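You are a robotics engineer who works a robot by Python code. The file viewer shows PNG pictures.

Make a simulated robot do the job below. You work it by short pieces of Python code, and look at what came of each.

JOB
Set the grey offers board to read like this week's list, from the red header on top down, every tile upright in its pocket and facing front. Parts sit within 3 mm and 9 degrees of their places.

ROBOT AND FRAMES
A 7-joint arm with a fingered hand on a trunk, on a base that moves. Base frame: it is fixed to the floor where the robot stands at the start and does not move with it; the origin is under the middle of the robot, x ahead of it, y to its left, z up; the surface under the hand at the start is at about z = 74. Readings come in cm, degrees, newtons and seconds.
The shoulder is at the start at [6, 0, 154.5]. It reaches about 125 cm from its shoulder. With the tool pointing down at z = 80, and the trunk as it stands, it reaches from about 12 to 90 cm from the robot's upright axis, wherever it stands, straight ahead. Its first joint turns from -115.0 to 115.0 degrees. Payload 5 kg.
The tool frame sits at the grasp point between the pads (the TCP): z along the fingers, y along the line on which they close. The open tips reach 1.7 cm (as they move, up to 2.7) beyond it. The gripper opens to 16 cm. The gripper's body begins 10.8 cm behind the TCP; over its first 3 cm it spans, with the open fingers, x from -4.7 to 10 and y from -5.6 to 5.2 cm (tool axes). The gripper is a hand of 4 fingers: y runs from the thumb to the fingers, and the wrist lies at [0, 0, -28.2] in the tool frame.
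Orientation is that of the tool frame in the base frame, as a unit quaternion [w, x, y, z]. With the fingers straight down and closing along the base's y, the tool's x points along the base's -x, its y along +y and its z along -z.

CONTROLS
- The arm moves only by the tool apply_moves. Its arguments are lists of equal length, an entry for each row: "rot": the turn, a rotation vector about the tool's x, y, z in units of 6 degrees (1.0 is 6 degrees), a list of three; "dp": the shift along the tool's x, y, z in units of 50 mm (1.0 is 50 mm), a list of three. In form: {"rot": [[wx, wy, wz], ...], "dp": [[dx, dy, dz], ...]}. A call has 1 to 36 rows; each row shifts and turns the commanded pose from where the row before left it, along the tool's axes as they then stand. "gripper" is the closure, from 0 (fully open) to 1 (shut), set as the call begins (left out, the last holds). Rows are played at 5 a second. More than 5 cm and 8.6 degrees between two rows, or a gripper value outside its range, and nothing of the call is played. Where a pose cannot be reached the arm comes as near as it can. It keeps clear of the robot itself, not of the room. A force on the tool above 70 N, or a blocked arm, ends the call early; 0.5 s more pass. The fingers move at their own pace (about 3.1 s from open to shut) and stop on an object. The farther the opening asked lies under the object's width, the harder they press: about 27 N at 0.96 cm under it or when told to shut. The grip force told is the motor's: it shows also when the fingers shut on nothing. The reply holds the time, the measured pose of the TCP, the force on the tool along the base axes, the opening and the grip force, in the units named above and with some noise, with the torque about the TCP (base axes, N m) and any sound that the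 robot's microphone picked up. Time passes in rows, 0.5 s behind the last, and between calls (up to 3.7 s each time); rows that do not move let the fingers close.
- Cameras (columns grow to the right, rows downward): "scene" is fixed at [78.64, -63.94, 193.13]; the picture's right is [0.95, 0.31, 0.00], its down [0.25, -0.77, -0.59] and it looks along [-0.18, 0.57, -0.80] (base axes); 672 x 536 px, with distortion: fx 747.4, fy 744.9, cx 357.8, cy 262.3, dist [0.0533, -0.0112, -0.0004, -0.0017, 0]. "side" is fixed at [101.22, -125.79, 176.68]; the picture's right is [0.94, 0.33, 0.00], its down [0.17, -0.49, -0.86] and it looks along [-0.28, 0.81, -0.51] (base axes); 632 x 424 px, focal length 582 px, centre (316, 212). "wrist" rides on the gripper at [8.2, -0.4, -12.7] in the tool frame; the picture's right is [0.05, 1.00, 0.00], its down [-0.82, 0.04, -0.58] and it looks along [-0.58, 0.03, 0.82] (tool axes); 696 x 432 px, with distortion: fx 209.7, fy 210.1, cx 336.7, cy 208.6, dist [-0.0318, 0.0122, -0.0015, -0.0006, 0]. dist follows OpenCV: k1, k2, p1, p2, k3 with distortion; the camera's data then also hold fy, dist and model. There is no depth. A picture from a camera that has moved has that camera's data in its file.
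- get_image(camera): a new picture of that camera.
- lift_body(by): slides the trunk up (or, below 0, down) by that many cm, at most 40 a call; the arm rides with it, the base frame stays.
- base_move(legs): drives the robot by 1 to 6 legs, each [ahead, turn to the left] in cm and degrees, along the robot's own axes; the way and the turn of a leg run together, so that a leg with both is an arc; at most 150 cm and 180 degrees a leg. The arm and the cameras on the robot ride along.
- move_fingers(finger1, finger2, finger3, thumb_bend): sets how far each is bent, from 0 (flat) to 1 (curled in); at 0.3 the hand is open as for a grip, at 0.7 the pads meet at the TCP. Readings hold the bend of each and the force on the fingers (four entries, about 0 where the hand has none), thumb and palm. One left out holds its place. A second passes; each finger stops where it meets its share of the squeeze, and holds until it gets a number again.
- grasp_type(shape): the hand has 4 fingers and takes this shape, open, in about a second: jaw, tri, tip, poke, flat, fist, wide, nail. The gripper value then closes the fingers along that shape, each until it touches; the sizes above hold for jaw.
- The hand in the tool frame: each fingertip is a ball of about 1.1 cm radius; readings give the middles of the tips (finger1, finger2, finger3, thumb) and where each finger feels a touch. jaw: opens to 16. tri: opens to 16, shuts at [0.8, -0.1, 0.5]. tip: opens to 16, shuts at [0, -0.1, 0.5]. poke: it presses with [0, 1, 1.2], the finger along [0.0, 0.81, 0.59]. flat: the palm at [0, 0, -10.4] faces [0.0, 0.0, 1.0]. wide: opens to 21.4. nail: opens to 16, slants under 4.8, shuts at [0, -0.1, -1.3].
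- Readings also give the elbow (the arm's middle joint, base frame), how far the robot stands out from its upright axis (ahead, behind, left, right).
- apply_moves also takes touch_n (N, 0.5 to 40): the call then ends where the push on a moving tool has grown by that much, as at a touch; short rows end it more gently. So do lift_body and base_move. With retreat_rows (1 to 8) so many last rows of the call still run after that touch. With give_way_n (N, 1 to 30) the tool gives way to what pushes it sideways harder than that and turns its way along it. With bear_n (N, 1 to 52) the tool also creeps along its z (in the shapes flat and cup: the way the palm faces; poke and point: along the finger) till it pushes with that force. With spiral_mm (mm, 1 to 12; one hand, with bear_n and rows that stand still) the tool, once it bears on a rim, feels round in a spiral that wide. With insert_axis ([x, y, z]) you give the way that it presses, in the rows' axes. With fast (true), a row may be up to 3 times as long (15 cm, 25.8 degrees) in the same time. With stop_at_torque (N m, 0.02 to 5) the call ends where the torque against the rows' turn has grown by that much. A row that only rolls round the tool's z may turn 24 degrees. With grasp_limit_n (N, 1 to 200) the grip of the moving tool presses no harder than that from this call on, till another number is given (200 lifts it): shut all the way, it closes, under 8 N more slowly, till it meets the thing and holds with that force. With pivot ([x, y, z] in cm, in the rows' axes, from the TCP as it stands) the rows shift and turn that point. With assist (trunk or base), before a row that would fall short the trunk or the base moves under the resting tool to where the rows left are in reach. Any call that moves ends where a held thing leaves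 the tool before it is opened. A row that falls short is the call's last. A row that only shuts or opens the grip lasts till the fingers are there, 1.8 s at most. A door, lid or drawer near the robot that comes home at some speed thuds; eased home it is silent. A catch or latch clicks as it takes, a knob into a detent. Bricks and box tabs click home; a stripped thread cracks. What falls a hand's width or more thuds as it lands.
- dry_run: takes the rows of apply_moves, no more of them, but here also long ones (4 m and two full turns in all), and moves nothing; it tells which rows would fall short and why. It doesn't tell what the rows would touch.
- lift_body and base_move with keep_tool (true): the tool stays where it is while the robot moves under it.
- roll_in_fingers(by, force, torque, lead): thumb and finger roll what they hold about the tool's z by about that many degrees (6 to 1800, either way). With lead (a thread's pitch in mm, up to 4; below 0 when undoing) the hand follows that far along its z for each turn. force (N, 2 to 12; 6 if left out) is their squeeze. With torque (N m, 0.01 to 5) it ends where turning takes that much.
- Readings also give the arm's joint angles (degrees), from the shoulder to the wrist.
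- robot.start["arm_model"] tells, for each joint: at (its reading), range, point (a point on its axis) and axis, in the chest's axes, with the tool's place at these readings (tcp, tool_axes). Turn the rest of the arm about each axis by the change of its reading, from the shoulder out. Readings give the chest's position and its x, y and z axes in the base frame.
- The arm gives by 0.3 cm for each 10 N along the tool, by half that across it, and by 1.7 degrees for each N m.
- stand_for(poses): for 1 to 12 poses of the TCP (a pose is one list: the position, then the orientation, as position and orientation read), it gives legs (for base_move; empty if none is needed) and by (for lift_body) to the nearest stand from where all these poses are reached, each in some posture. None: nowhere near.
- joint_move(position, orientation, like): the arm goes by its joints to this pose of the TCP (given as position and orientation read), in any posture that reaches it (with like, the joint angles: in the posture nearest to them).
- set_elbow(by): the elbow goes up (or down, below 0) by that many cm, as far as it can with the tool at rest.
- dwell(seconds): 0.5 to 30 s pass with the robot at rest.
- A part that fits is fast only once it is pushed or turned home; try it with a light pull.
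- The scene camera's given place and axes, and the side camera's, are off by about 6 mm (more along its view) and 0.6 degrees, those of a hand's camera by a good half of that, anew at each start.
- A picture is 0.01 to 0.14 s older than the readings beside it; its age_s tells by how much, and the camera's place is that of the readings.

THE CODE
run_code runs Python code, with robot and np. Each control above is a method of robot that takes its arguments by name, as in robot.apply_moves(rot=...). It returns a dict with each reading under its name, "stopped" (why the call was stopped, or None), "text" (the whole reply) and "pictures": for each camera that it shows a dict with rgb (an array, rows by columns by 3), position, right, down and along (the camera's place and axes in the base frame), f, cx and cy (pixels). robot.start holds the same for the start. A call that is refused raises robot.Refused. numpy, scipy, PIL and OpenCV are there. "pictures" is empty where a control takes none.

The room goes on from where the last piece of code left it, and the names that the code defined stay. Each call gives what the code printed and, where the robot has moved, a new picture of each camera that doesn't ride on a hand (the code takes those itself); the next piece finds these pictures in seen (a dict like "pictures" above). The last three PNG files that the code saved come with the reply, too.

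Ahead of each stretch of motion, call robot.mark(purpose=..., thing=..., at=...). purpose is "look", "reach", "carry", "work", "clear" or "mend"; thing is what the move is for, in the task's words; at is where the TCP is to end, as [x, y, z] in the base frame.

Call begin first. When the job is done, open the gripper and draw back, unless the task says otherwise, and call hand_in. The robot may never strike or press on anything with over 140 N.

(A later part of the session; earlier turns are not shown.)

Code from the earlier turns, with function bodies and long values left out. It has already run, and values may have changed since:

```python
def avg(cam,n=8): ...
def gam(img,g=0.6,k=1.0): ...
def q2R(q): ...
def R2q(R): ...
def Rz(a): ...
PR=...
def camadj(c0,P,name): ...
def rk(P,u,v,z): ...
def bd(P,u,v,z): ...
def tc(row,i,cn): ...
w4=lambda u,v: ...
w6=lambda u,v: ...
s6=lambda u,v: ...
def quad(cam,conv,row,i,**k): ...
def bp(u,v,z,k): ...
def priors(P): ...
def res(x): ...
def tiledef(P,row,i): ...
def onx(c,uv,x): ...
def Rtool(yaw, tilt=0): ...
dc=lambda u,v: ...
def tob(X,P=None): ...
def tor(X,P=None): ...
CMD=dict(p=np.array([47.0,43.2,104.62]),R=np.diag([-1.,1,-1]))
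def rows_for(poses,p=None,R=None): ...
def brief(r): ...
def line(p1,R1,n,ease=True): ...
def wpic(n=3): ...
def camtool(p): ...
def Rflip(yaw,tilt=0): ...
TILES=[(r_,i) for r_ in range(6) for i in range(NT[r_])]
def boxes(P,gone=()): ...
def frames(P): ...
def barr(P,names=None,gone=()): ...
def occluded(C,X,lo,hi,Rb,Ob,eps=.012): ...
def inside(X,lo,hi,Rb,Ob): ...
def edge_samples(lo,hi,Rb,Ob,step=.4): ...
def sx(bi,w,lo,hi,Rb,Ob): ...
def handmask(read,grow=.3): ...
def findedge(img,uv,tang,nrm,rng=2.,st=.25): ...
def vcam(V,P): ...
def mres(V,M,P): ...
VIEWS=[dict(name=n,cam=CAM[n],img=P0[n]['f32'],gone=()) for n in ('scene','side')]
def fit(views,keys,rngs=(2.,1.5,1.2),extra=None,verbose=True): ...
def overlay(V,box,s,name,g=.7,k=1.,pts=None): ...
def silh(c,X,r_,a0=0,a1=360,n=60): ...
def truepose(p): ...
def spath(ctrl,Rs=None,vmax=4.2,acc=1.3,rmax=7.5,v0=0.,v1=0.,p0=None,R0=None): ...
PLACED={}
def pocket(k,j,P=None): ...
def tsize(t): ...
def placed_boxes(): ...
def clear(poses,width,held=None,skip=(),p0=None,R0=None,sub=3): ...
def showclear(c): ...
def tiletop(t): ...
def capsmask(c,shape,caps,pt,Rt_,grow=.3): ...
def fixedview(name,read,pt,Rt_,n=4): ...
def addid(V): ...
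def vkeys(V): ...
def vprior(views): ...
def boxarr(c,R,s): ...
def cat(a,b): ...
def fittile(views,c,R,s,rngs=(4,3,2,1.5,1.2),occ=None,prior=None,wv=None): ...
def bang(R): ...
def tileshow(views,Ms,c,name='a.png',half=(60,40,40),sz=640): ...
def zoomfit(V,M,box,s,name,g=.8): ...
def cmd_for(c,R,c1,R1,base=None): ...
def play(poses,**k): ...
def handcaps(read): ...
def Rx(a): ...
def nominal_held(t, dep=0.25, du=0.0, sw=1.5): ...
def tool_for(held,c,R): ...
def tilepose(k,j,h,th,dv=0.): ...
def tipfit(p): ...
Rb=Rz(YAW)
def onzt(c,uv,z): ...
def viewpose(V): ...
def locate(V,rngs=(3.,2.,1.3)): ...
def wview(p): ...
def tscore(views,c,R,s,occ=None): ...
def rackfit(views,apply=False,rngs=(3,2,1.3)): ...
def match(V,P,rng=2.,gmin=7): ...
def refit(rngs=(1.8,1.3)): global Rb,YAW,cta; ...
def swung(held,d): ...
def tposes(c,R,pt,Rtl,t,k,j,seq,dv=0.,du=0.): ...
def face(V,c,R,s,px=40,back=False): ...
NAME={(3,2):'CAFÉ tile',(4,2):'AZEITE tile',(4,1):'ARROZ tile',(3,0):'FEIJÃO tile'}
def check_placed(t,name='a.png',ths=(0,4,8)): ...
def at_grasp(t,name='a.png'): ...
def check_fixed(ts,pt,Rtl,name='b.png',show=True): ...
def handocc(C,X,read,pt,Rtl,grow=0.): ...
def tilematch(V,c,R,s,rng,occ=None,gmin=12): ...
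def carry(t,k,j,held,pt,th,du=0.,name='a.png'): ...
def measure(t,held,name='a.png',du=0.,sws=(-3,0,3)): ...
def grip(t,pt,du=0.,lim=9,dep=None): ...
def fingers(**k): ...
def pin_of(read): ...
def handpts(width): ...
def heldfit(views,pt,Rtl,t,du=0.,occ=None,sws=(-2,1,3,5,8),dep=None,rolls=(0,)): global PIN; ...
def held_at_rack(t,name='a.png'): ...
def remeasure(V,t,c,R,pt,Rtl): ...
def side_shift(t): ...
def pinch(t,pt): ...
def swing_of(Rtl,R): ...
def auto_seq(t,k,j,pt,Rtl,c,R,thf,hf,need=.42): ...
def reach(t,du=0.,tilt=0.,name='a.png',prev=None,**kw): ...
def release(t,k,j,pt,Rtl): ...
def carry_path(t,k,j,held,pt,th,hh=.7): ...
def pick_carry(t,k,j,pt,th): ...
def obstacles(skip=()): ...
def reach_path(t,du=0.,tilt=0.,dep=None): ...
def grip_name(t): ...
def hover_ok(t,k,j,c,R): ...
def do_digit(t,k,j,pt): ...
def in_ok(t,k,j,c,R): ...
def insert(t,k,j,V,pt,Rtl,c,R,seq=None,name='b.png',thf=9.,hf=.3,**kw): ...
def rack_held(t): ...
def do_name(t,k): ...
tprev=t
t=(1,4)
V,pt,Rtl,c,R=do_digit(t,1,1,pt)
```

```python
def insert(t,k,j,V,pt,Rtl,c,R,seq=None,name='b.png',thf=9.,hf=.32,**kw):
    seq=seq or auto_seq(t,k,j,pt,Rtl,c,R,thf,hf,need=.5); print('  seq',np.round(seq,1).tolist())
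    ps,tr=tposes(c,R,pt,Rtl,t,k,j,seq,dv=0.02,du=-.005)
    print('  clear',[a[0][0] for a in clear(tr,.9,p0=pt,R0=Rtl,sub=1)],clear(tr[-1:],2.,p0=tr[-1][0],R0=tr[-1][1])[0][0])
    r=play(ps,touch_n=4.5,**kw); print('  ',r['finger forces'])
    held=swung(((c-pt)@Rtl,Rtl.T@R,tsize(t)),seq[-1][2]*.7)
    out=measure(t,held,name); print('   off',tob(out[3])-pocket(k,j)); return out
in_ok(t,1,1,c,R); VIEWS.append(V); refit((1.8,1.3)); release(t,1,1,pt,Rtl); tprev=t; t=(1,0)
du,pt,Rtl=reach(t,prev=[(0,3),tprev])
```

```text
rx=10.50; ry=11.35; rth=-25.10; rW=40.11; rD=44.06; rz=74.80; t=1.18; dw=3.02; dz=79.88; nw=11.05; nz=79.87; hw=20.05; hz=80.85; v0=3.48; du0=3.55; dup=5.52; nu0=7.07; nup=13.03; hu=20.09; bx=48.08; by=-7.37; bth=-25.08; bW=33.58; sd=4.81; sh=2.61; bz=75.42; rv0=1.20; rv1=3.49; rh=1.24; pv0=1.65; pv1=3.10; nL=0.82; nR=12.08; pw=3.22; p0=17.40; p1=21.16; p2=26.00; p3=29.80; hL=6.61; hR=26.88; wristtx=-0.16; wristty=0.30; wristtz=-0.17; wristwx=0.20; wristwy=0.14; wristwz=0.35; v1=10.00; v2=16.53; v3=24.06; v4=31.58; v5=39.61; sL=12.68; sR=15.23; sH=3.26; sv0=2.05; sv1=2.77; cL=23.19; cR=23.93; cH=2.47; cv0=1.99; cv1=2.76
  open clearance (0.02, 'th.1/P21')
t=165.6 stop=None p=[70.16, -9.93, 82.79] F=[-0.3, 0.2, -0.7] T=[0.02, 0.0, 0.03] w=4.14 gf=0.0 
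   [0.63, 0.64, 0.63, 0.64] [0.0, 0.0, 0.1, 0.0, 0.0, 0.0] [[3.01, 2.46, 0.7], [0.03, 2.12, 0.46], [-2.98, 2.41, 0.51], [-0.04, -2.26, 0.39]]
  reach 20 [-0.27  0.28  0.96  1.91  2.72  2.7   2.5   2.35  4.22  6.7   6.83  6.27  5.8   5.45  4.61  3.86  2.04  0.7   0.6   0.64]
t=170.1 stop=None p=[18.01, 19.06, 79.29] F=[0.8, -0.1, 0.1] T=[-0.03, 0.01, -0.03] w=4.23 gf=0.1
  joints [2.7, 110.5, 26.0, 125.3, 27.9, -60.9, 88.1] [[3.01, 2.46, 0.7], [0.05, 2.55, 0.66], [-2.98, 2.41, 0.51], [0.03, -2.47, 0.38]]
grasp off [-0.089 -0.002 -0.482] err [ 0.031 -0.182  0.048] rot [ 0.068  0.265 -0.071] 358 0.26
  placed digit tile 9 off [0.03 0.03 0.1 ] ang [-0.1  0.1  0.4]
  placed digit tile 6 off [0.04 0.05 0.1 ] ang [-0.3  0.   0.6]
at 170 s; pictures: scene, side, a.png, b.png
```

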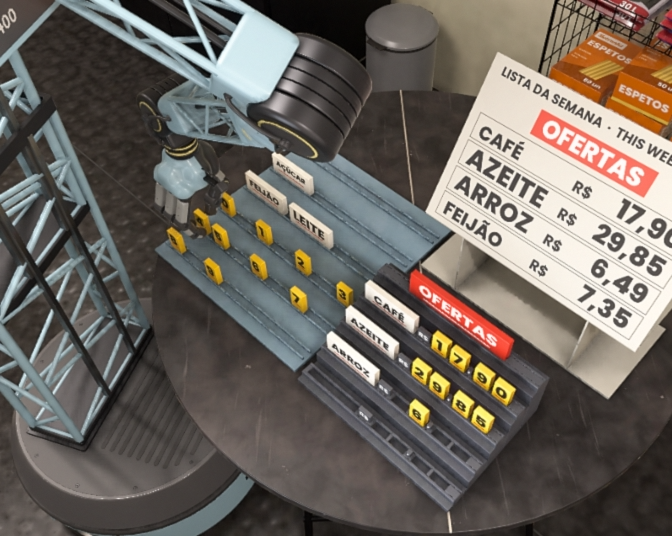

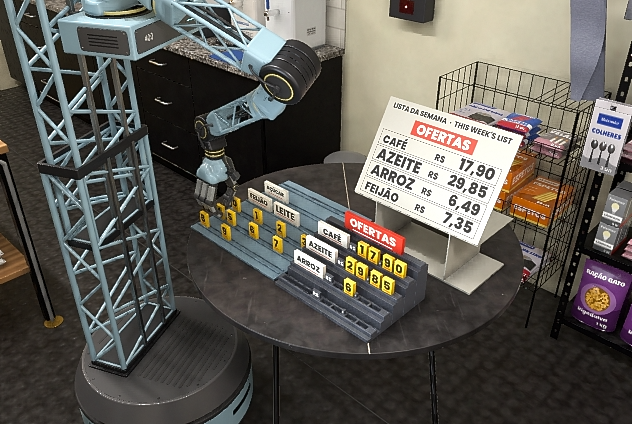

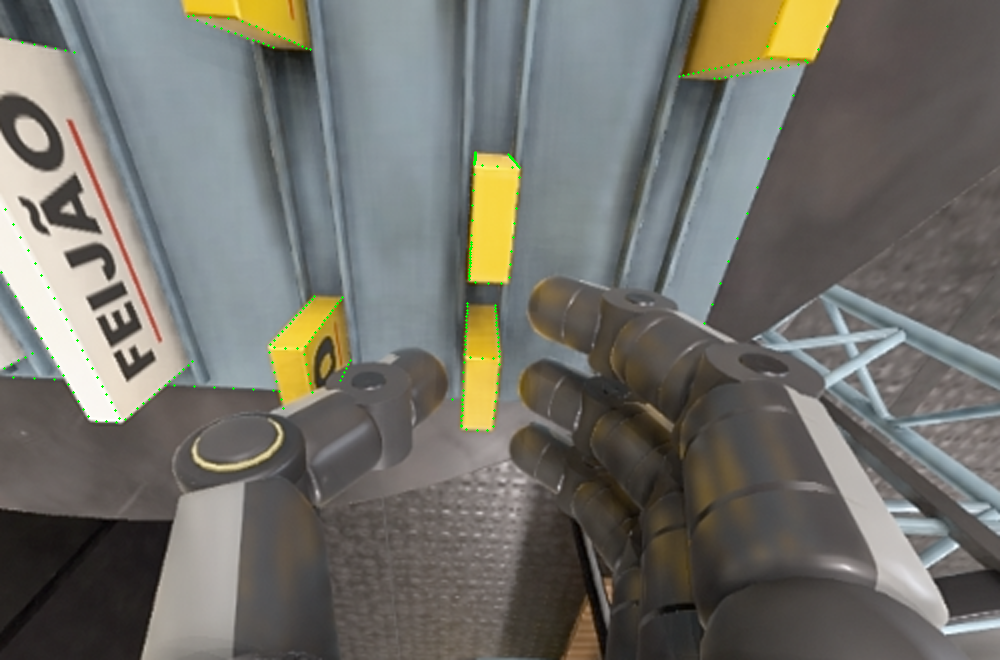

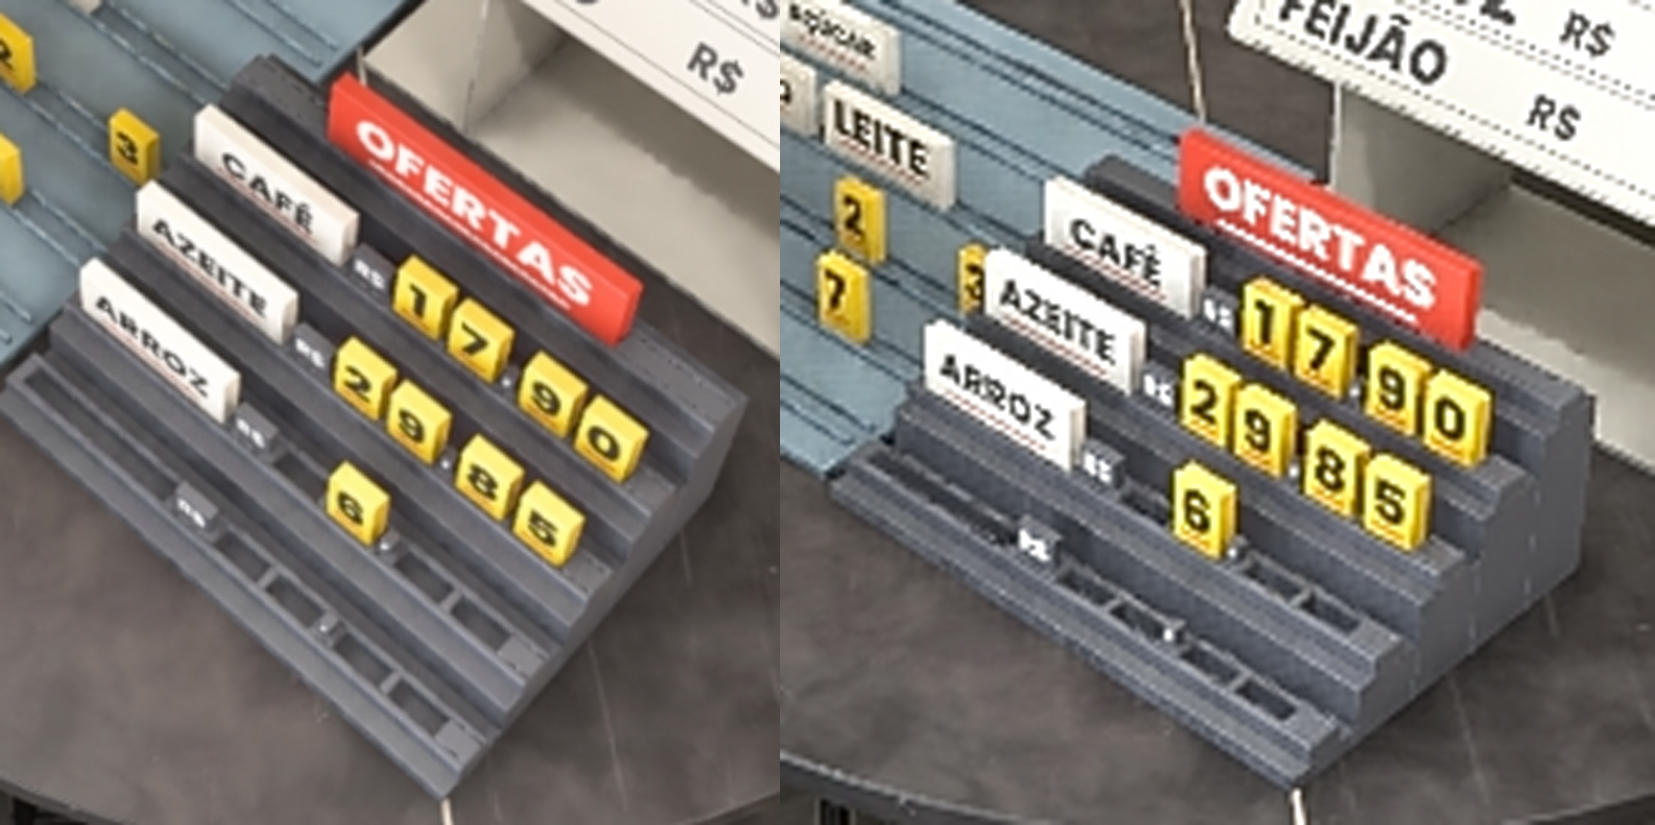

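```python
EBOARD=np.array([.18,-.33,.05])
V,pt,Rtl,c,R=do_digit(t,1,2,pt)
```

```text
t=171.3 stop=None p=[18.03, 19.05, 79.3] F=[0.8, 0.0, 0.3] T=[-0.03, 0.02, 0.01] w=3.67 gf=3.4 
   [0.63, 0.69, 0.63, 0.68] [0.1, 3.3, 0.1, 0.0, 3.4, 0.0] [[3.01, 2.46, 0.7], [-0.03, 1.48, 0.32], [-2.98, 2.41, 0.51], [-0.05, -1.79, 0.42]]
  held [-0.01   0.079  4.543] sw [-1.421 -0.744  0.18 ] [0.038 0.033 0.063] [(5566, -1.3), (5564, -1.3), (5507, -1.3), (5506, -1.4), (3997, 4.5)]
  carry 22 rows [1.01, 1.01, 2.25, 4.53, 6.11, 7.17, 8.13, 8.47, 9.31, 9.44, 7.59, 5.63, 5.22, 5.56, 5.84, 5.91, 5.55, 4.62, 3.21, 2.18, 1.49, 1.21] [0.39, 1.64, 1.5, 1.56, 3.21, 4.28, 5.3, 5.59, 6.21, 6.56, 6.5, 3.58, 3.54, 3.97, 4.33, 4.4, 3.76, 2.58, 0.84, 1.07, 0.56, 0.58]
t=176.0 stop=None p=[74.51, -12.25, 84.42] F=[-0.3, 0.1, -1.8] T=[0.02, 0.04, -0.02] w=3.49 gf=4.3
  joints [12.6, 84.9, -1.4, 76.9, 32.5, 19.0, 72.7] [0.0, 4.6, 0.0, 0.0, 4.6, 0.1]
  loc 681 0.38 err [ 0.262 -0.164  0.059] | tile [26.067  7.175 79.918] [9.475 0.59  0.195] sd [0.028 0.027 0.062]
   tool [0.002 0.11  4.544] sw [ 0.71  -0.751 -1.403] [(7056, 9.5), (7053, 9.5), (7048, 9.4)]
   pocket [25.998  7.182 78.025]
  seq [[1.7, 9.5, 0.0], [1.5, 9.5, 0.0], [1.2, 9.5, 0.0], [0.8, 9.5, 0.0], [0.3, 9.0, -2.5]]
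  clear [1.05, 0.97, 0.79, 0.6, 0.48] (0.08, 'th.1/P22')
t=177.4 stop=None p=[74.35, -12.36, 82.88] F=[-0.4, 1.0, 2.3] T=[0.01, 0.02, 0.03] w=3.49 gf=5.2
   [0.1, 4.3, 0.0, 0.0, 5.6, 0.0]
  loc 661 0.36 err [ 0.229 -0.404  0.088] | tile [25.873  7.251 78.415] [11.933  0.748  1.433] sd [0.101 0.058 0.085]
   tool [-0.082  0.043  4.516] sw [ 1.459 -1.595 -2.846] [(6439, 11.9), (6424, 11.9), (5749, 12.8)]
   off [-0.125  0.069  0.39 ]
at 177 s; pictures: scene, side, a.png, b.png
```

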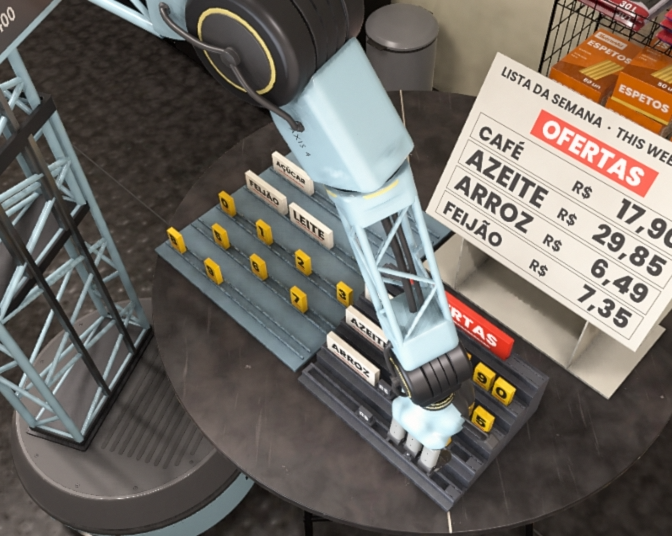

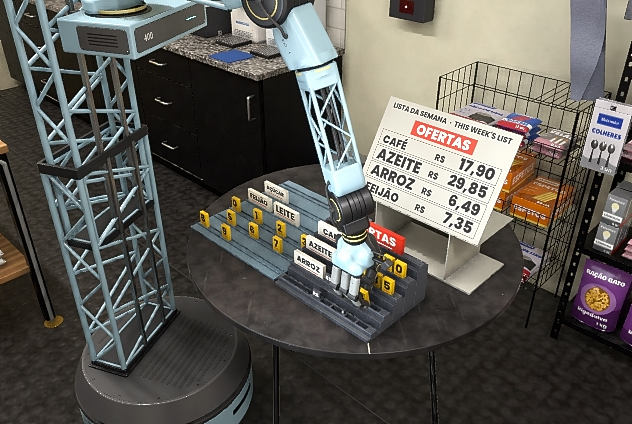

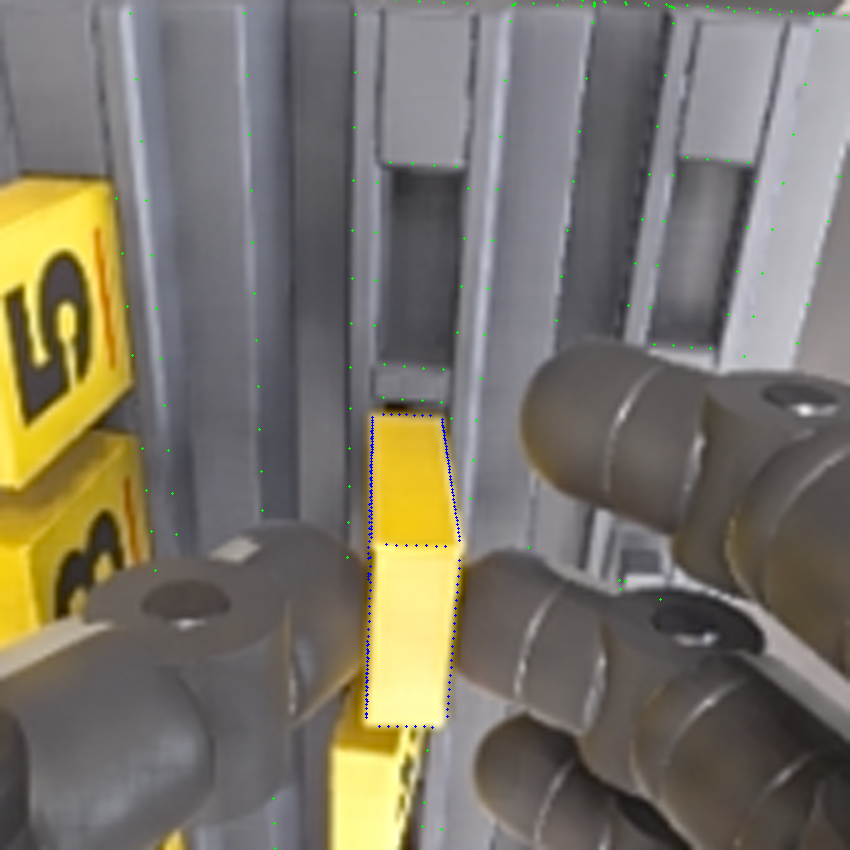

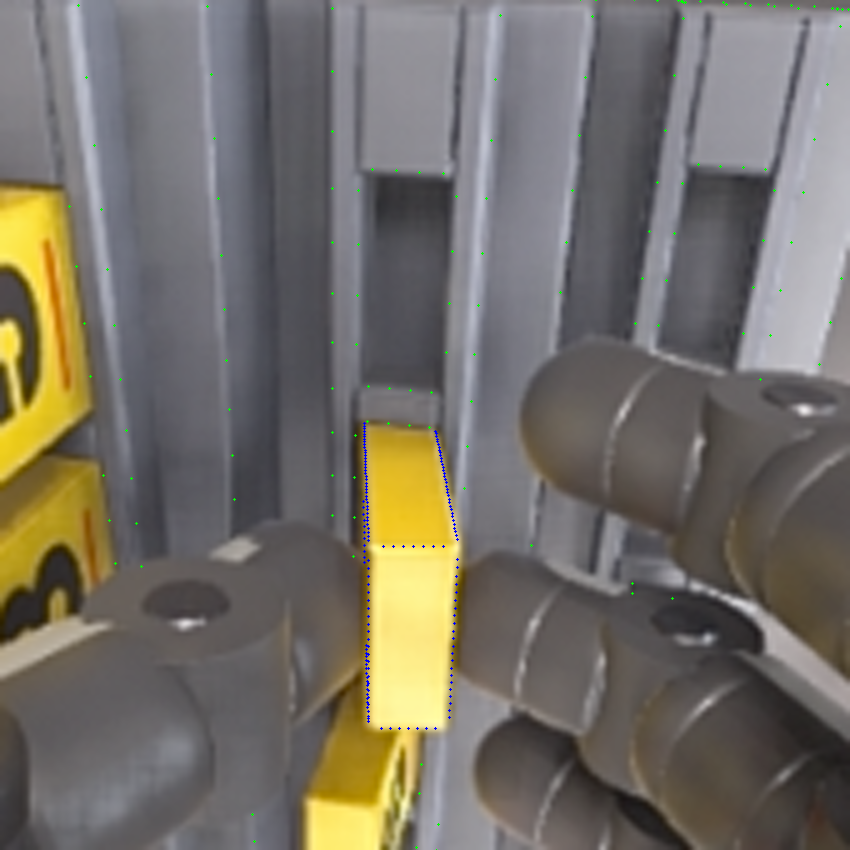

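```python
in_ok(t,1,2,c,R); release(t,1,2,pt,Rtl)
def check_placed(t,name='a.png',ths=(0,3,6,10)):
    k,j=PLACED.pop(t); avg('wrist',2); p=wpic(); V=wview(p); V['only']='b'; ex=V['extra']; PLACED[t]=(k,j)
    c0=bd(PR,*pocket(k,j)); V['extra']=cat(ex,boxarr(c0,Rb@Rx(4),tsize(t)+[.3,.8,.3]))
    pt,Rtl,n,e=locate(V,(3,2,1.3)); occ=cat(barr(PR,gone=TILES)[1:],ex); out=[]
    for th in ths:
        c,R,sdv,Ms=fittile([V],c0+Rb@np.array([0,.05,.05]),Rb@Rx(th),tsize(t),rngs=(3,2,1.2),occ=occ,prior=lambda c,R:(tob(c)-pocket(k,j))[:2]/.08); out.append((tscore([V],c,R,tsize(t),occ),c,R,Ms))
    s_,c,R,Ms=max(out,key=lambda a:a[0])
    print('  let go',NAME[t],'off',tob(c)-pocket(k,j),'ang',bang(R),[(int(a[0]),round(float(bang(a[2])[0]),1)) for a in out])
    if name: zoomfit(V,Ms[0],(240,50,440,260),4,name,.7)
    return tob(c)-pocket(k,j),bang(R)
check_placed(t)
```

```text
open clearance (0.28, 'th.1/P22')
t=178.4 stop=None p=[74.43, -12.41, 82.84] F=[0.2, -0.1, 0.1] T=[-0.02, 0.04, 0.01] w=4.17 gf=0.1 
   [0.63, 0.65, 0.63, 0.64] [0.0, 0.0, 0.1, 0.0, 0.1, 0.0] [[3.01, 2.46, 0.7], [0.01, 2.27, 0.43], [-2.98, 2.41, 0.51], [-0.01, -2.38, 0.42]]
  let go digit tile 4 off [0.007 0.104 0.469] ang [11.006 -0.408  0.22 ] [(1213, 1.8), (1925, 5.4), (5534, 10.8), (5612, 11.0)]
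at 178 s; pictures: scene, side, a.png
```

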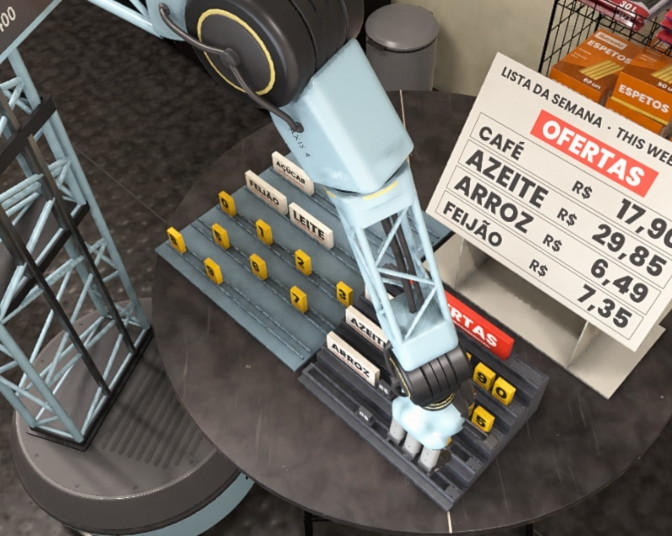

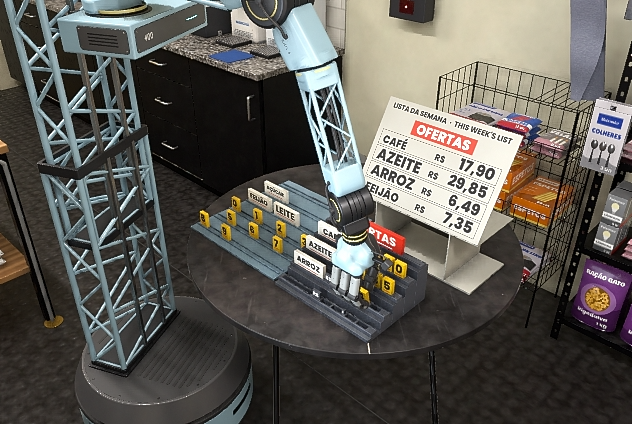

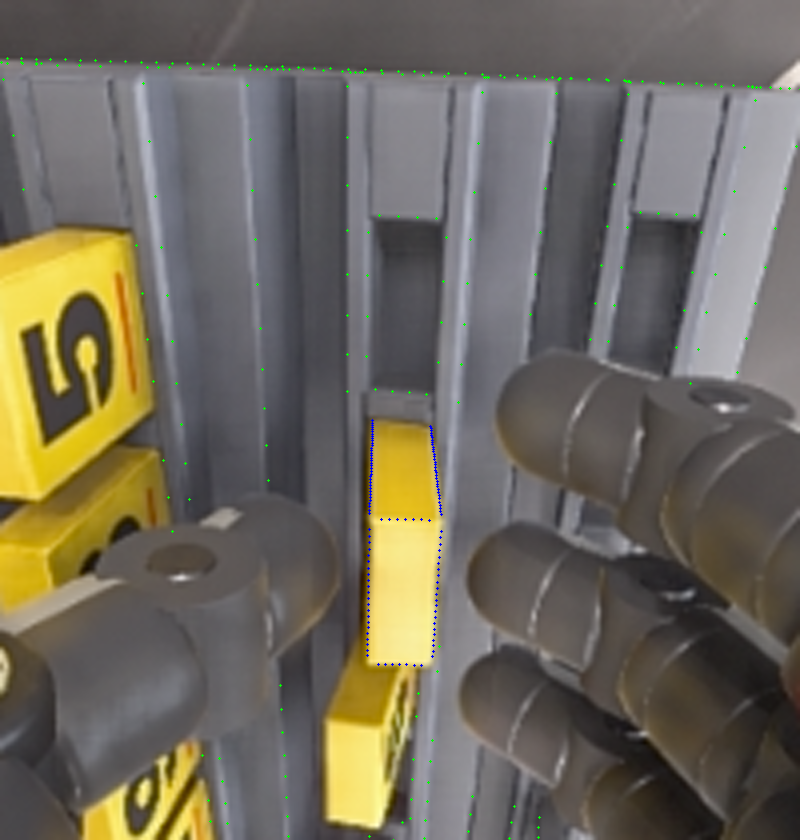

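```python
robot.mark(purpose='mend',thing='digit tile 4',at=CMD['p'].tolist())
r=fingers(finger2=.695)
check_placed(t)
```

```text
t=179.7 stop=None p=[74.44, -12.41, 82.85] F=[0.3, 0.0, 1.0] T=[0.0, -0.05, 0.01] w=4.17 gf=0.0 
   [0.63, 0.68, 0.63, 0.64] [0.0, 0.1, 0.1, 0.0, 0.1, 0.0] [[3.01, 2.46, 0.7], [0.02, 1.43, 0.67], [-2.98, 2.41, 0.51], [-0.01, -2.38, 0.42]]
  let go digit tile 4 off [0.006 0.108 0.114] ang [ 3.96   0.11  -1.183] [(6126, 4.0), (6125, 4.0), (4020, 3.1), (4846, 7.4)]
at 180 s; pictures: scene, side, a.png
```

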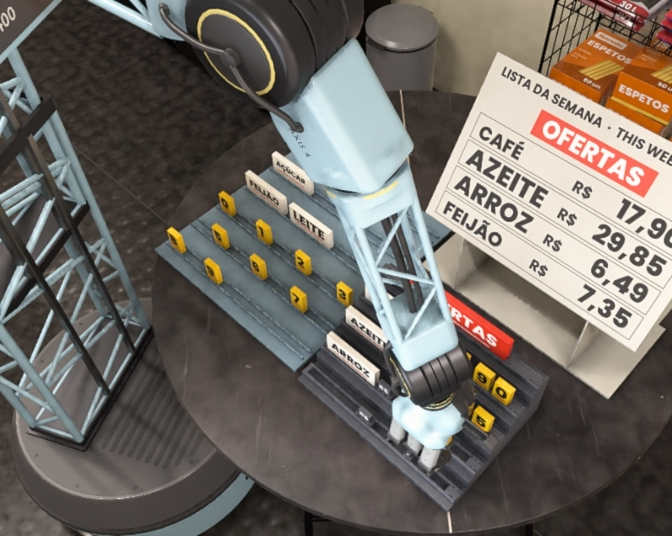

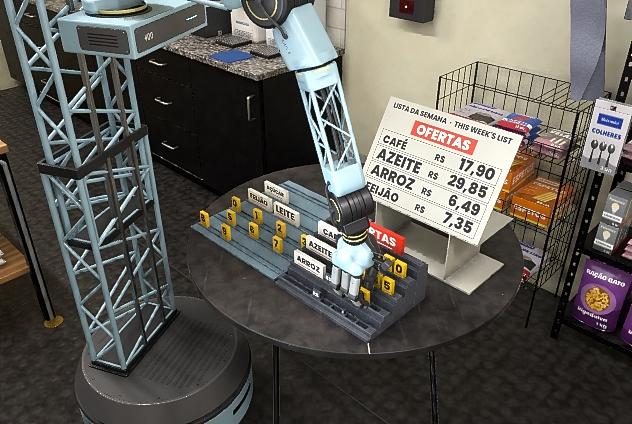

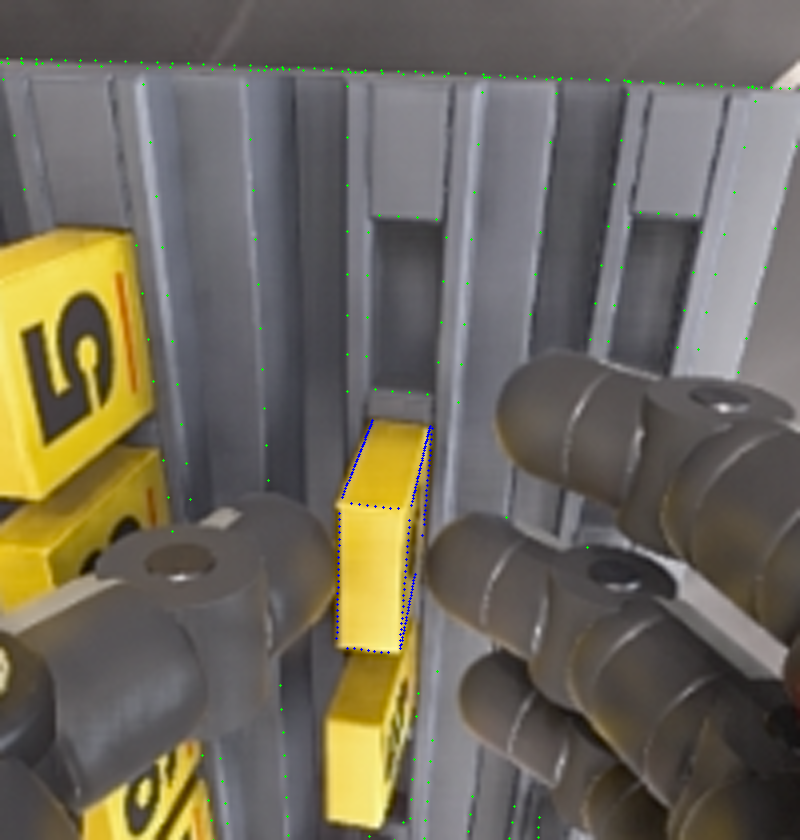

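```python
tprev=t; t=(0,2)
du,pt,Rtl=reach(t,prev=[(0,1),tprev],gripper=1-2.5/16)
```

```text
reach 19 [-0.07  0.48  1.09  1.63  1.96  2.18  2.14  2.18  2.22  3.42  5.58  5.45  5.33  4.73  4.33  4.09  3.9   3.27  2.85]
t=183.8 stop=None p=[25.4, 8.42, 79.31] F=[0.3, -0.5, 1.3] T=[-0.02, 0.03, 0.03] w=2.45 gf=0.1
  joints [17.4, 103.4, 18.0, 125.8, 22.2, -52.0, 79.3] [[3.05, 2.28, 0.66], [-0.07, 2.25, 0.66], [-2.98, 2.3, 0.57], [-0.01, -2.49, 0.41]]
grasp off [ 0.084  0.033 -0.563] err [ 0.204 -0.147 -0.033] rot [ 0.117 -0.047 -0.051] 497 0.19
  placed digit tile 8 off [-0.01  0.01  0.09] ang [-1.2  0.2  0.6]
  placed digit tile 4 off [0.03 0.04 0.11] ang [-0.8  0.2  0.3]
at 184 s; pictures: scene, side, a.png, b.png
```

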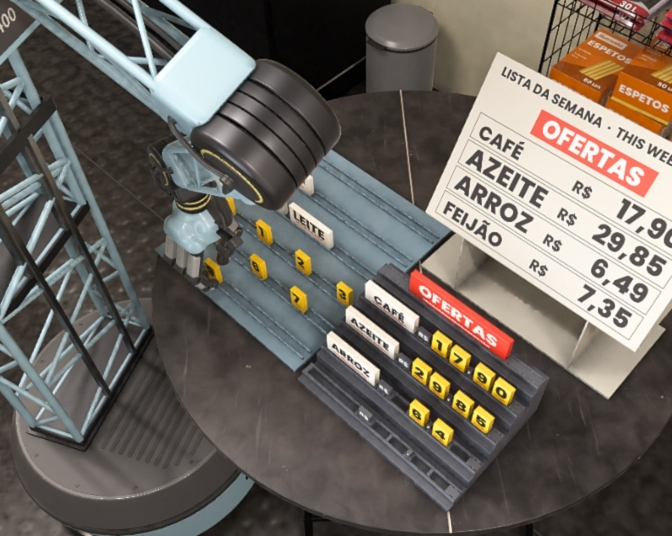

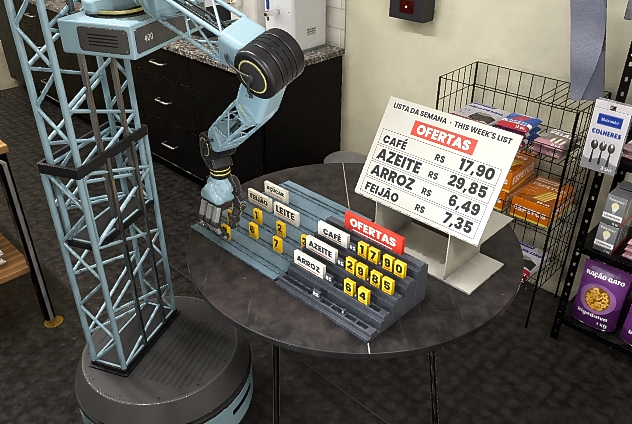

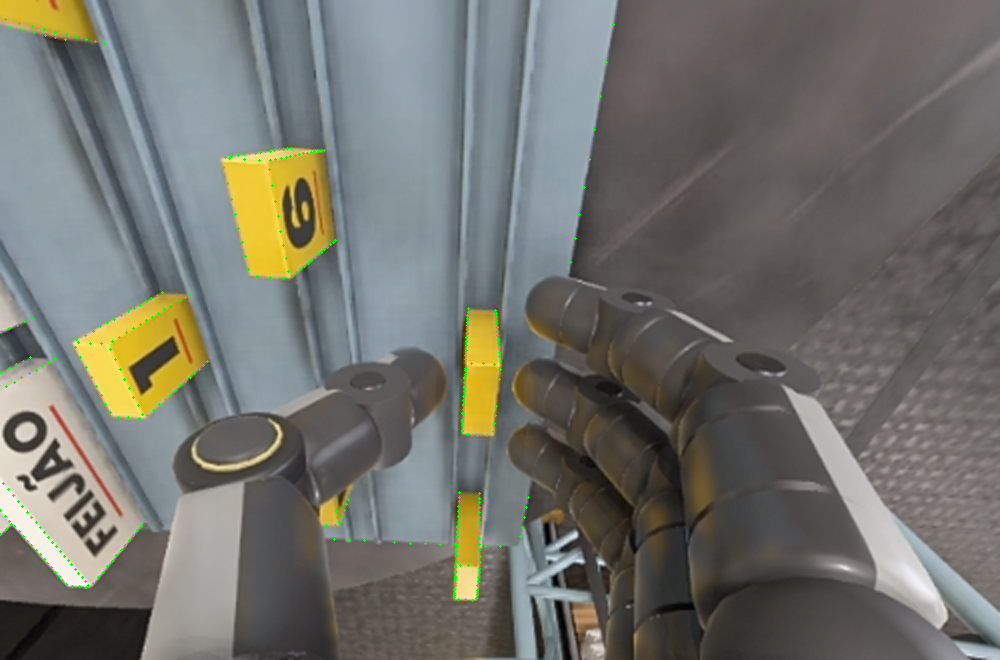

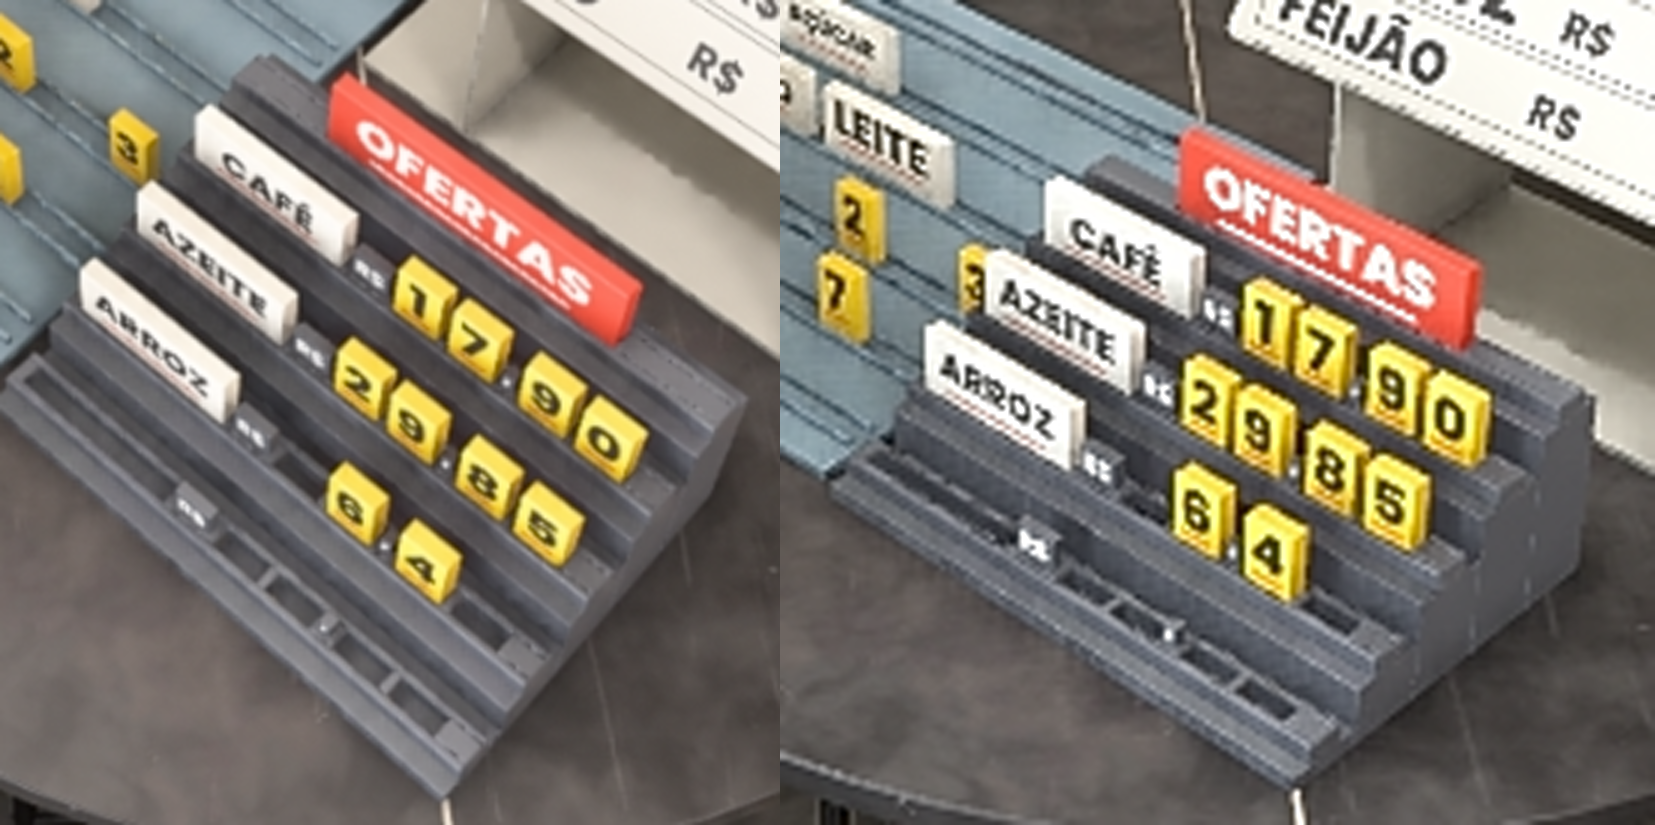

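```python
ERACK=np.array([.14,-.17,.03]); EBOARD=np.array([.22,-.3,.05])
def do_digit(t,k,j,pt):
    V,pt,Rtl,c,R=pick_carry(t,k,j,pt,9.5); hover_ok(t,k,j,c,R)
    return insert(t,k,j,V,pt,Rtl,c,R,thf=8.3,hf=.4)
V,pt,Rtl,c,R=do_digit(t,1,3,pt)
```

```text
t=185.1 stop=None p=[25.4, 8.41, 79.33] F=[-0.3, 1.1, 0.6] T=[0.02, 0.0, -0.02] w=3.52 gf=5.7 
   [0.64, 0.69, 0.64, 0.68] [0.1, 5.0, 0.1, 0.0, 4.9, 0.0] [[3.05, 2.28, 0.66], [0.04, 1.41, 0.37], [-2.98, 2.3, 0.57], [-0.05, -1.72, 0.32]]
  held [0.029 0.054 4.491] sw [-0.398  2.486 -0.021] [0.104 0.05  0.089] [(5794, -0.3), (5572, -0.4), (5560, -0.4), (5558, -0.4), (5082, 1.9)]
  carry 21 rows [3.08, 4.3, 4.89, 5.74, 6.43, 6.93, 7.63, 7.81, 5.99, 4.27, 4.5, 5.05, 5.53, 6.08, 5.84, 5.43, 4.55, 3.41, 2.34, 1.51, 1.19] [0.39, 1.67, 3.96, 5.37, 5.73, 6.11, 6.8, 7.11, 5.35, 4.36, 4.76, 4.82, 4.44, 4.66, 5.69, 4.76, 3.09, 1.21, 0.6, 0.73, 0.61]
t=189.7 stop=None p=[78.14, -14.04, 84.46] F=[-0.4, 0.7, 0.5] T=[-0.02, -0.02, 0.0] w=3.43 gf=5.2
  joints [12.0, 87.0, -3.2, 69.3, 28.3, 24.3, 78.3] [0.1, 5.2, 0.0, 0.0, 5.1, 0.0]
  loc 630 0.29 err [ 0.381 -0.194  0.152] | tile [29.998  7.135 80.059] [10.188  0.146  0.86 ] sd [0.03  0.029 0.068]
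   tool [-0.125  0.034  4.444] sw [ 2.11  -0.46  -2.248] [(6444, 10.2), (6440, 10.2), (6437, 10.2)]
   pocket [29.801  7.182 78.025]
  seq [[1.8, 10.2, 0.0], [1.5, 10.2, 0.0], [1.2, 10.2, 0.0], [0.8, 10.2, 0.0], [0.6, 9.2, -2.5], [0.4, 8.3, -5.0]]
  clear [0.96, 0.9, 0.74, 0.53, 0.49, 0.49] (0.07, 'th.1/P23')
t=191.5 stop=None p=[77.98, -13.82, 83.02] F=[-1.2, -0.6, -0.2] T=[-0.06, 0.0, 0.01] w=3.42 gf=5.3
   [0.0, 6.1, 0.0, 0.1, 5.0, 0.1]
  loc 591 0.29 err [ 0.352 -0.282  0.234] | tile [29.769  7.309 78.5  ] [ 9.795 -0.042 -0.44 ] sd [0.099 0.066 0.085]
   tool [-0.138  0.264  4.466] sw [-1.544 -0.627 -1.829] [(5283, 9.8), (5281, 9.8), (5278, 9.9)]
   off [-0.032  0.127  0.474]
at 191 s; pictures: scene, side, a.png, b.png
```

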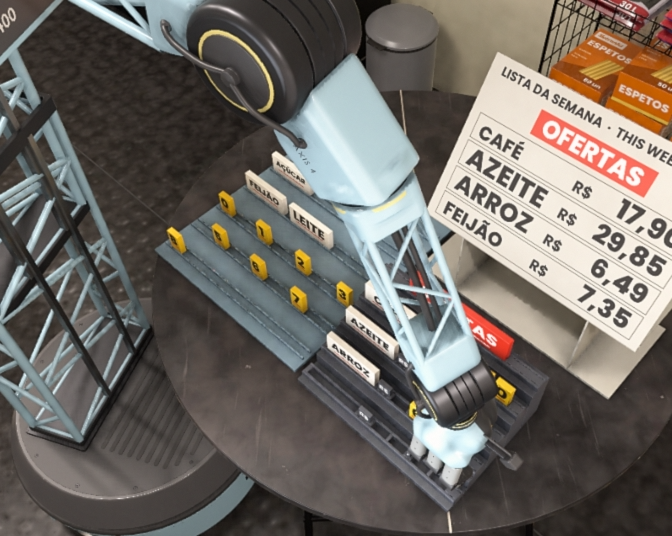

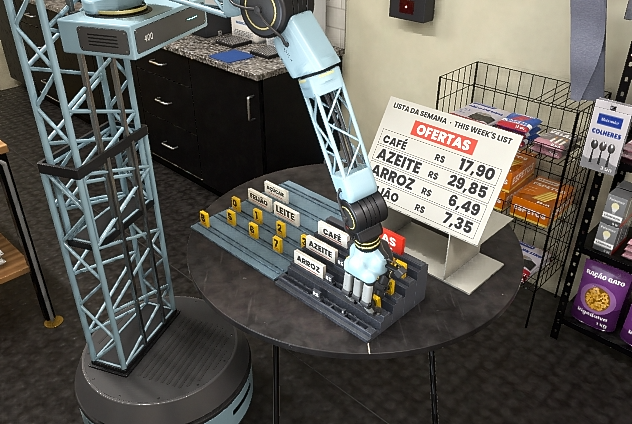

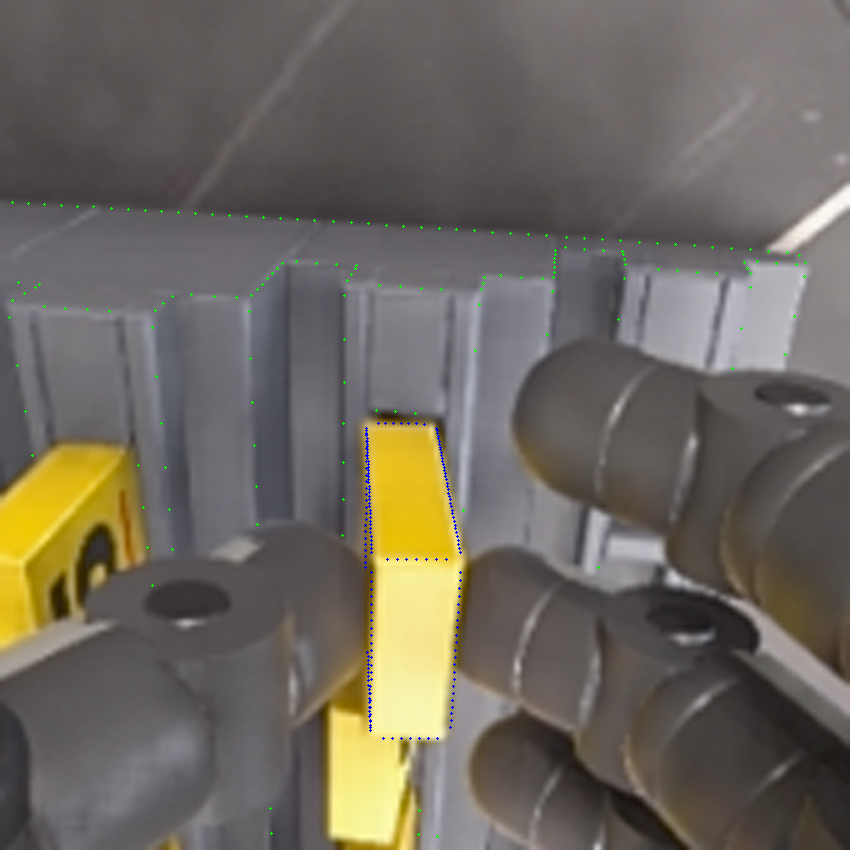

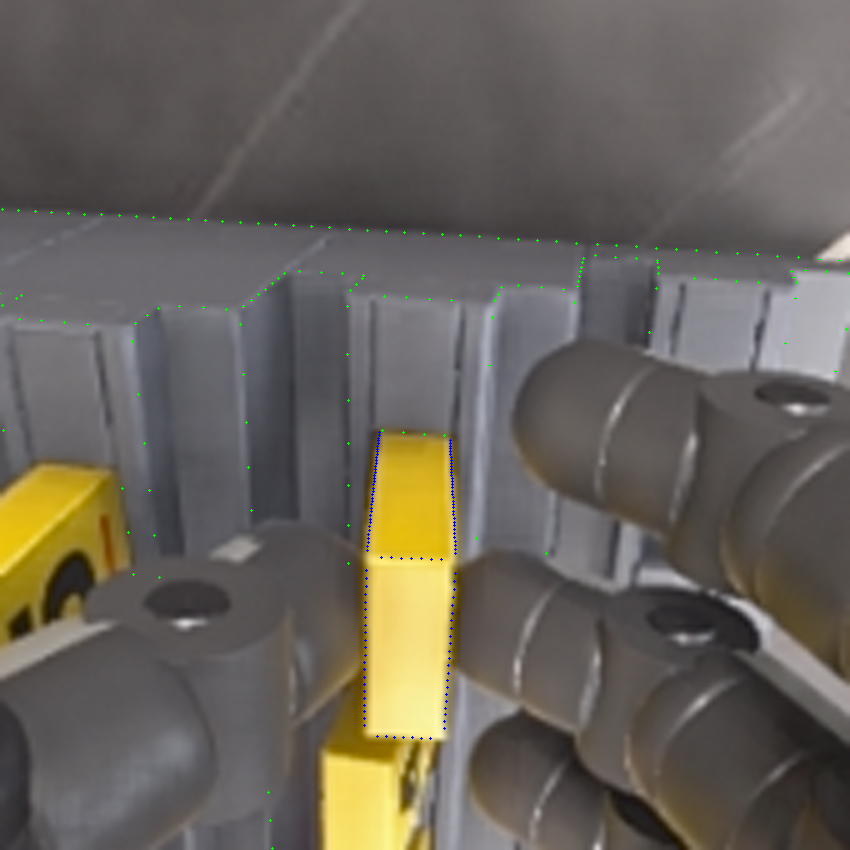

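```python
def letgo(t,k,j,pt,Rtl,c,R):
    in_ok(t,k,j,c,R); release(t,k,j,pt,Rtl); o,a=check_placed(t,'c.png'); assert a[0]<7.3 and o[2]<.33,(o,a)
letgo(t,1,3,pt,Rtl,c,R); tprev=t; t=(3,0)
du,pt,Rtl=reach(t,0.,4.,prev=[(1,2),tprev],gripper=1-2.5/16)
```

```text
open clearance (0.19, 'th.1/P23')
t=192.6 stop=None p=[78.0, -13.8, 83.0] F=[0.0, -0.2, 0.0] T=[0.0, 0.01, -0.01] w=4.2 gf=0.0 
   [0.63, 0.63, 0.63, 0.64] [0.0, 0.0, 0.1, 0.0, 0.0, 0.0] [[3.14, 2.33, 0.69], [0.01, 2.42, 0.61], [-3.07, 2.29, 0.61], [-0.02, -2.35, 0.37]]
  let go digit tile 9 off [-0.019  0.109  0.114] ang [1.136 0.553 0.153] [(6244, 1.1), (6275, 1.1), (5076, 7.7), (4151, 8.6)]
  reach 23 [-0.14  0.41  1.06  1.93  2.56  2.55  2.51  2.3   2.19  2.09  2.3   4.67  6.67  6.56  6.58  6.13  5.69  5.32  4.78  3.53  2.2   1.69  1.53]
t=197.7 stop=None p=[27.17, 30.32, 79.5] F=[0.2, 0.6, 0.2] T=[-0.02, 0.02, -0.02] w=2.54 gf=0.0
  joints [-6.5, 103.6, 33.1, 115.9, 37.9, -50.7, 85.5] [[2.98, 2.32, 0.71], [-0.05, 2.37, 0.58], [-3.01, 2.38, 0.6], [0.01, -2.54, 0.38]]
grasp off [-0.093  0.165 -0.448] err [ 0.047 -0.005 -0.018] rot [ 0.046 -0.237  0.011] 376 0.23
  placed digit tile 5 off [0.05 0.04 0.07] ang [-0.5  0.1  0.3]
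  placed digit tile 9 off [0.03 0.04 0.12] ang [-0.1  0.2  0.4]
at 198 s; pictures: scene, side, c.png, a.png, b.png
```

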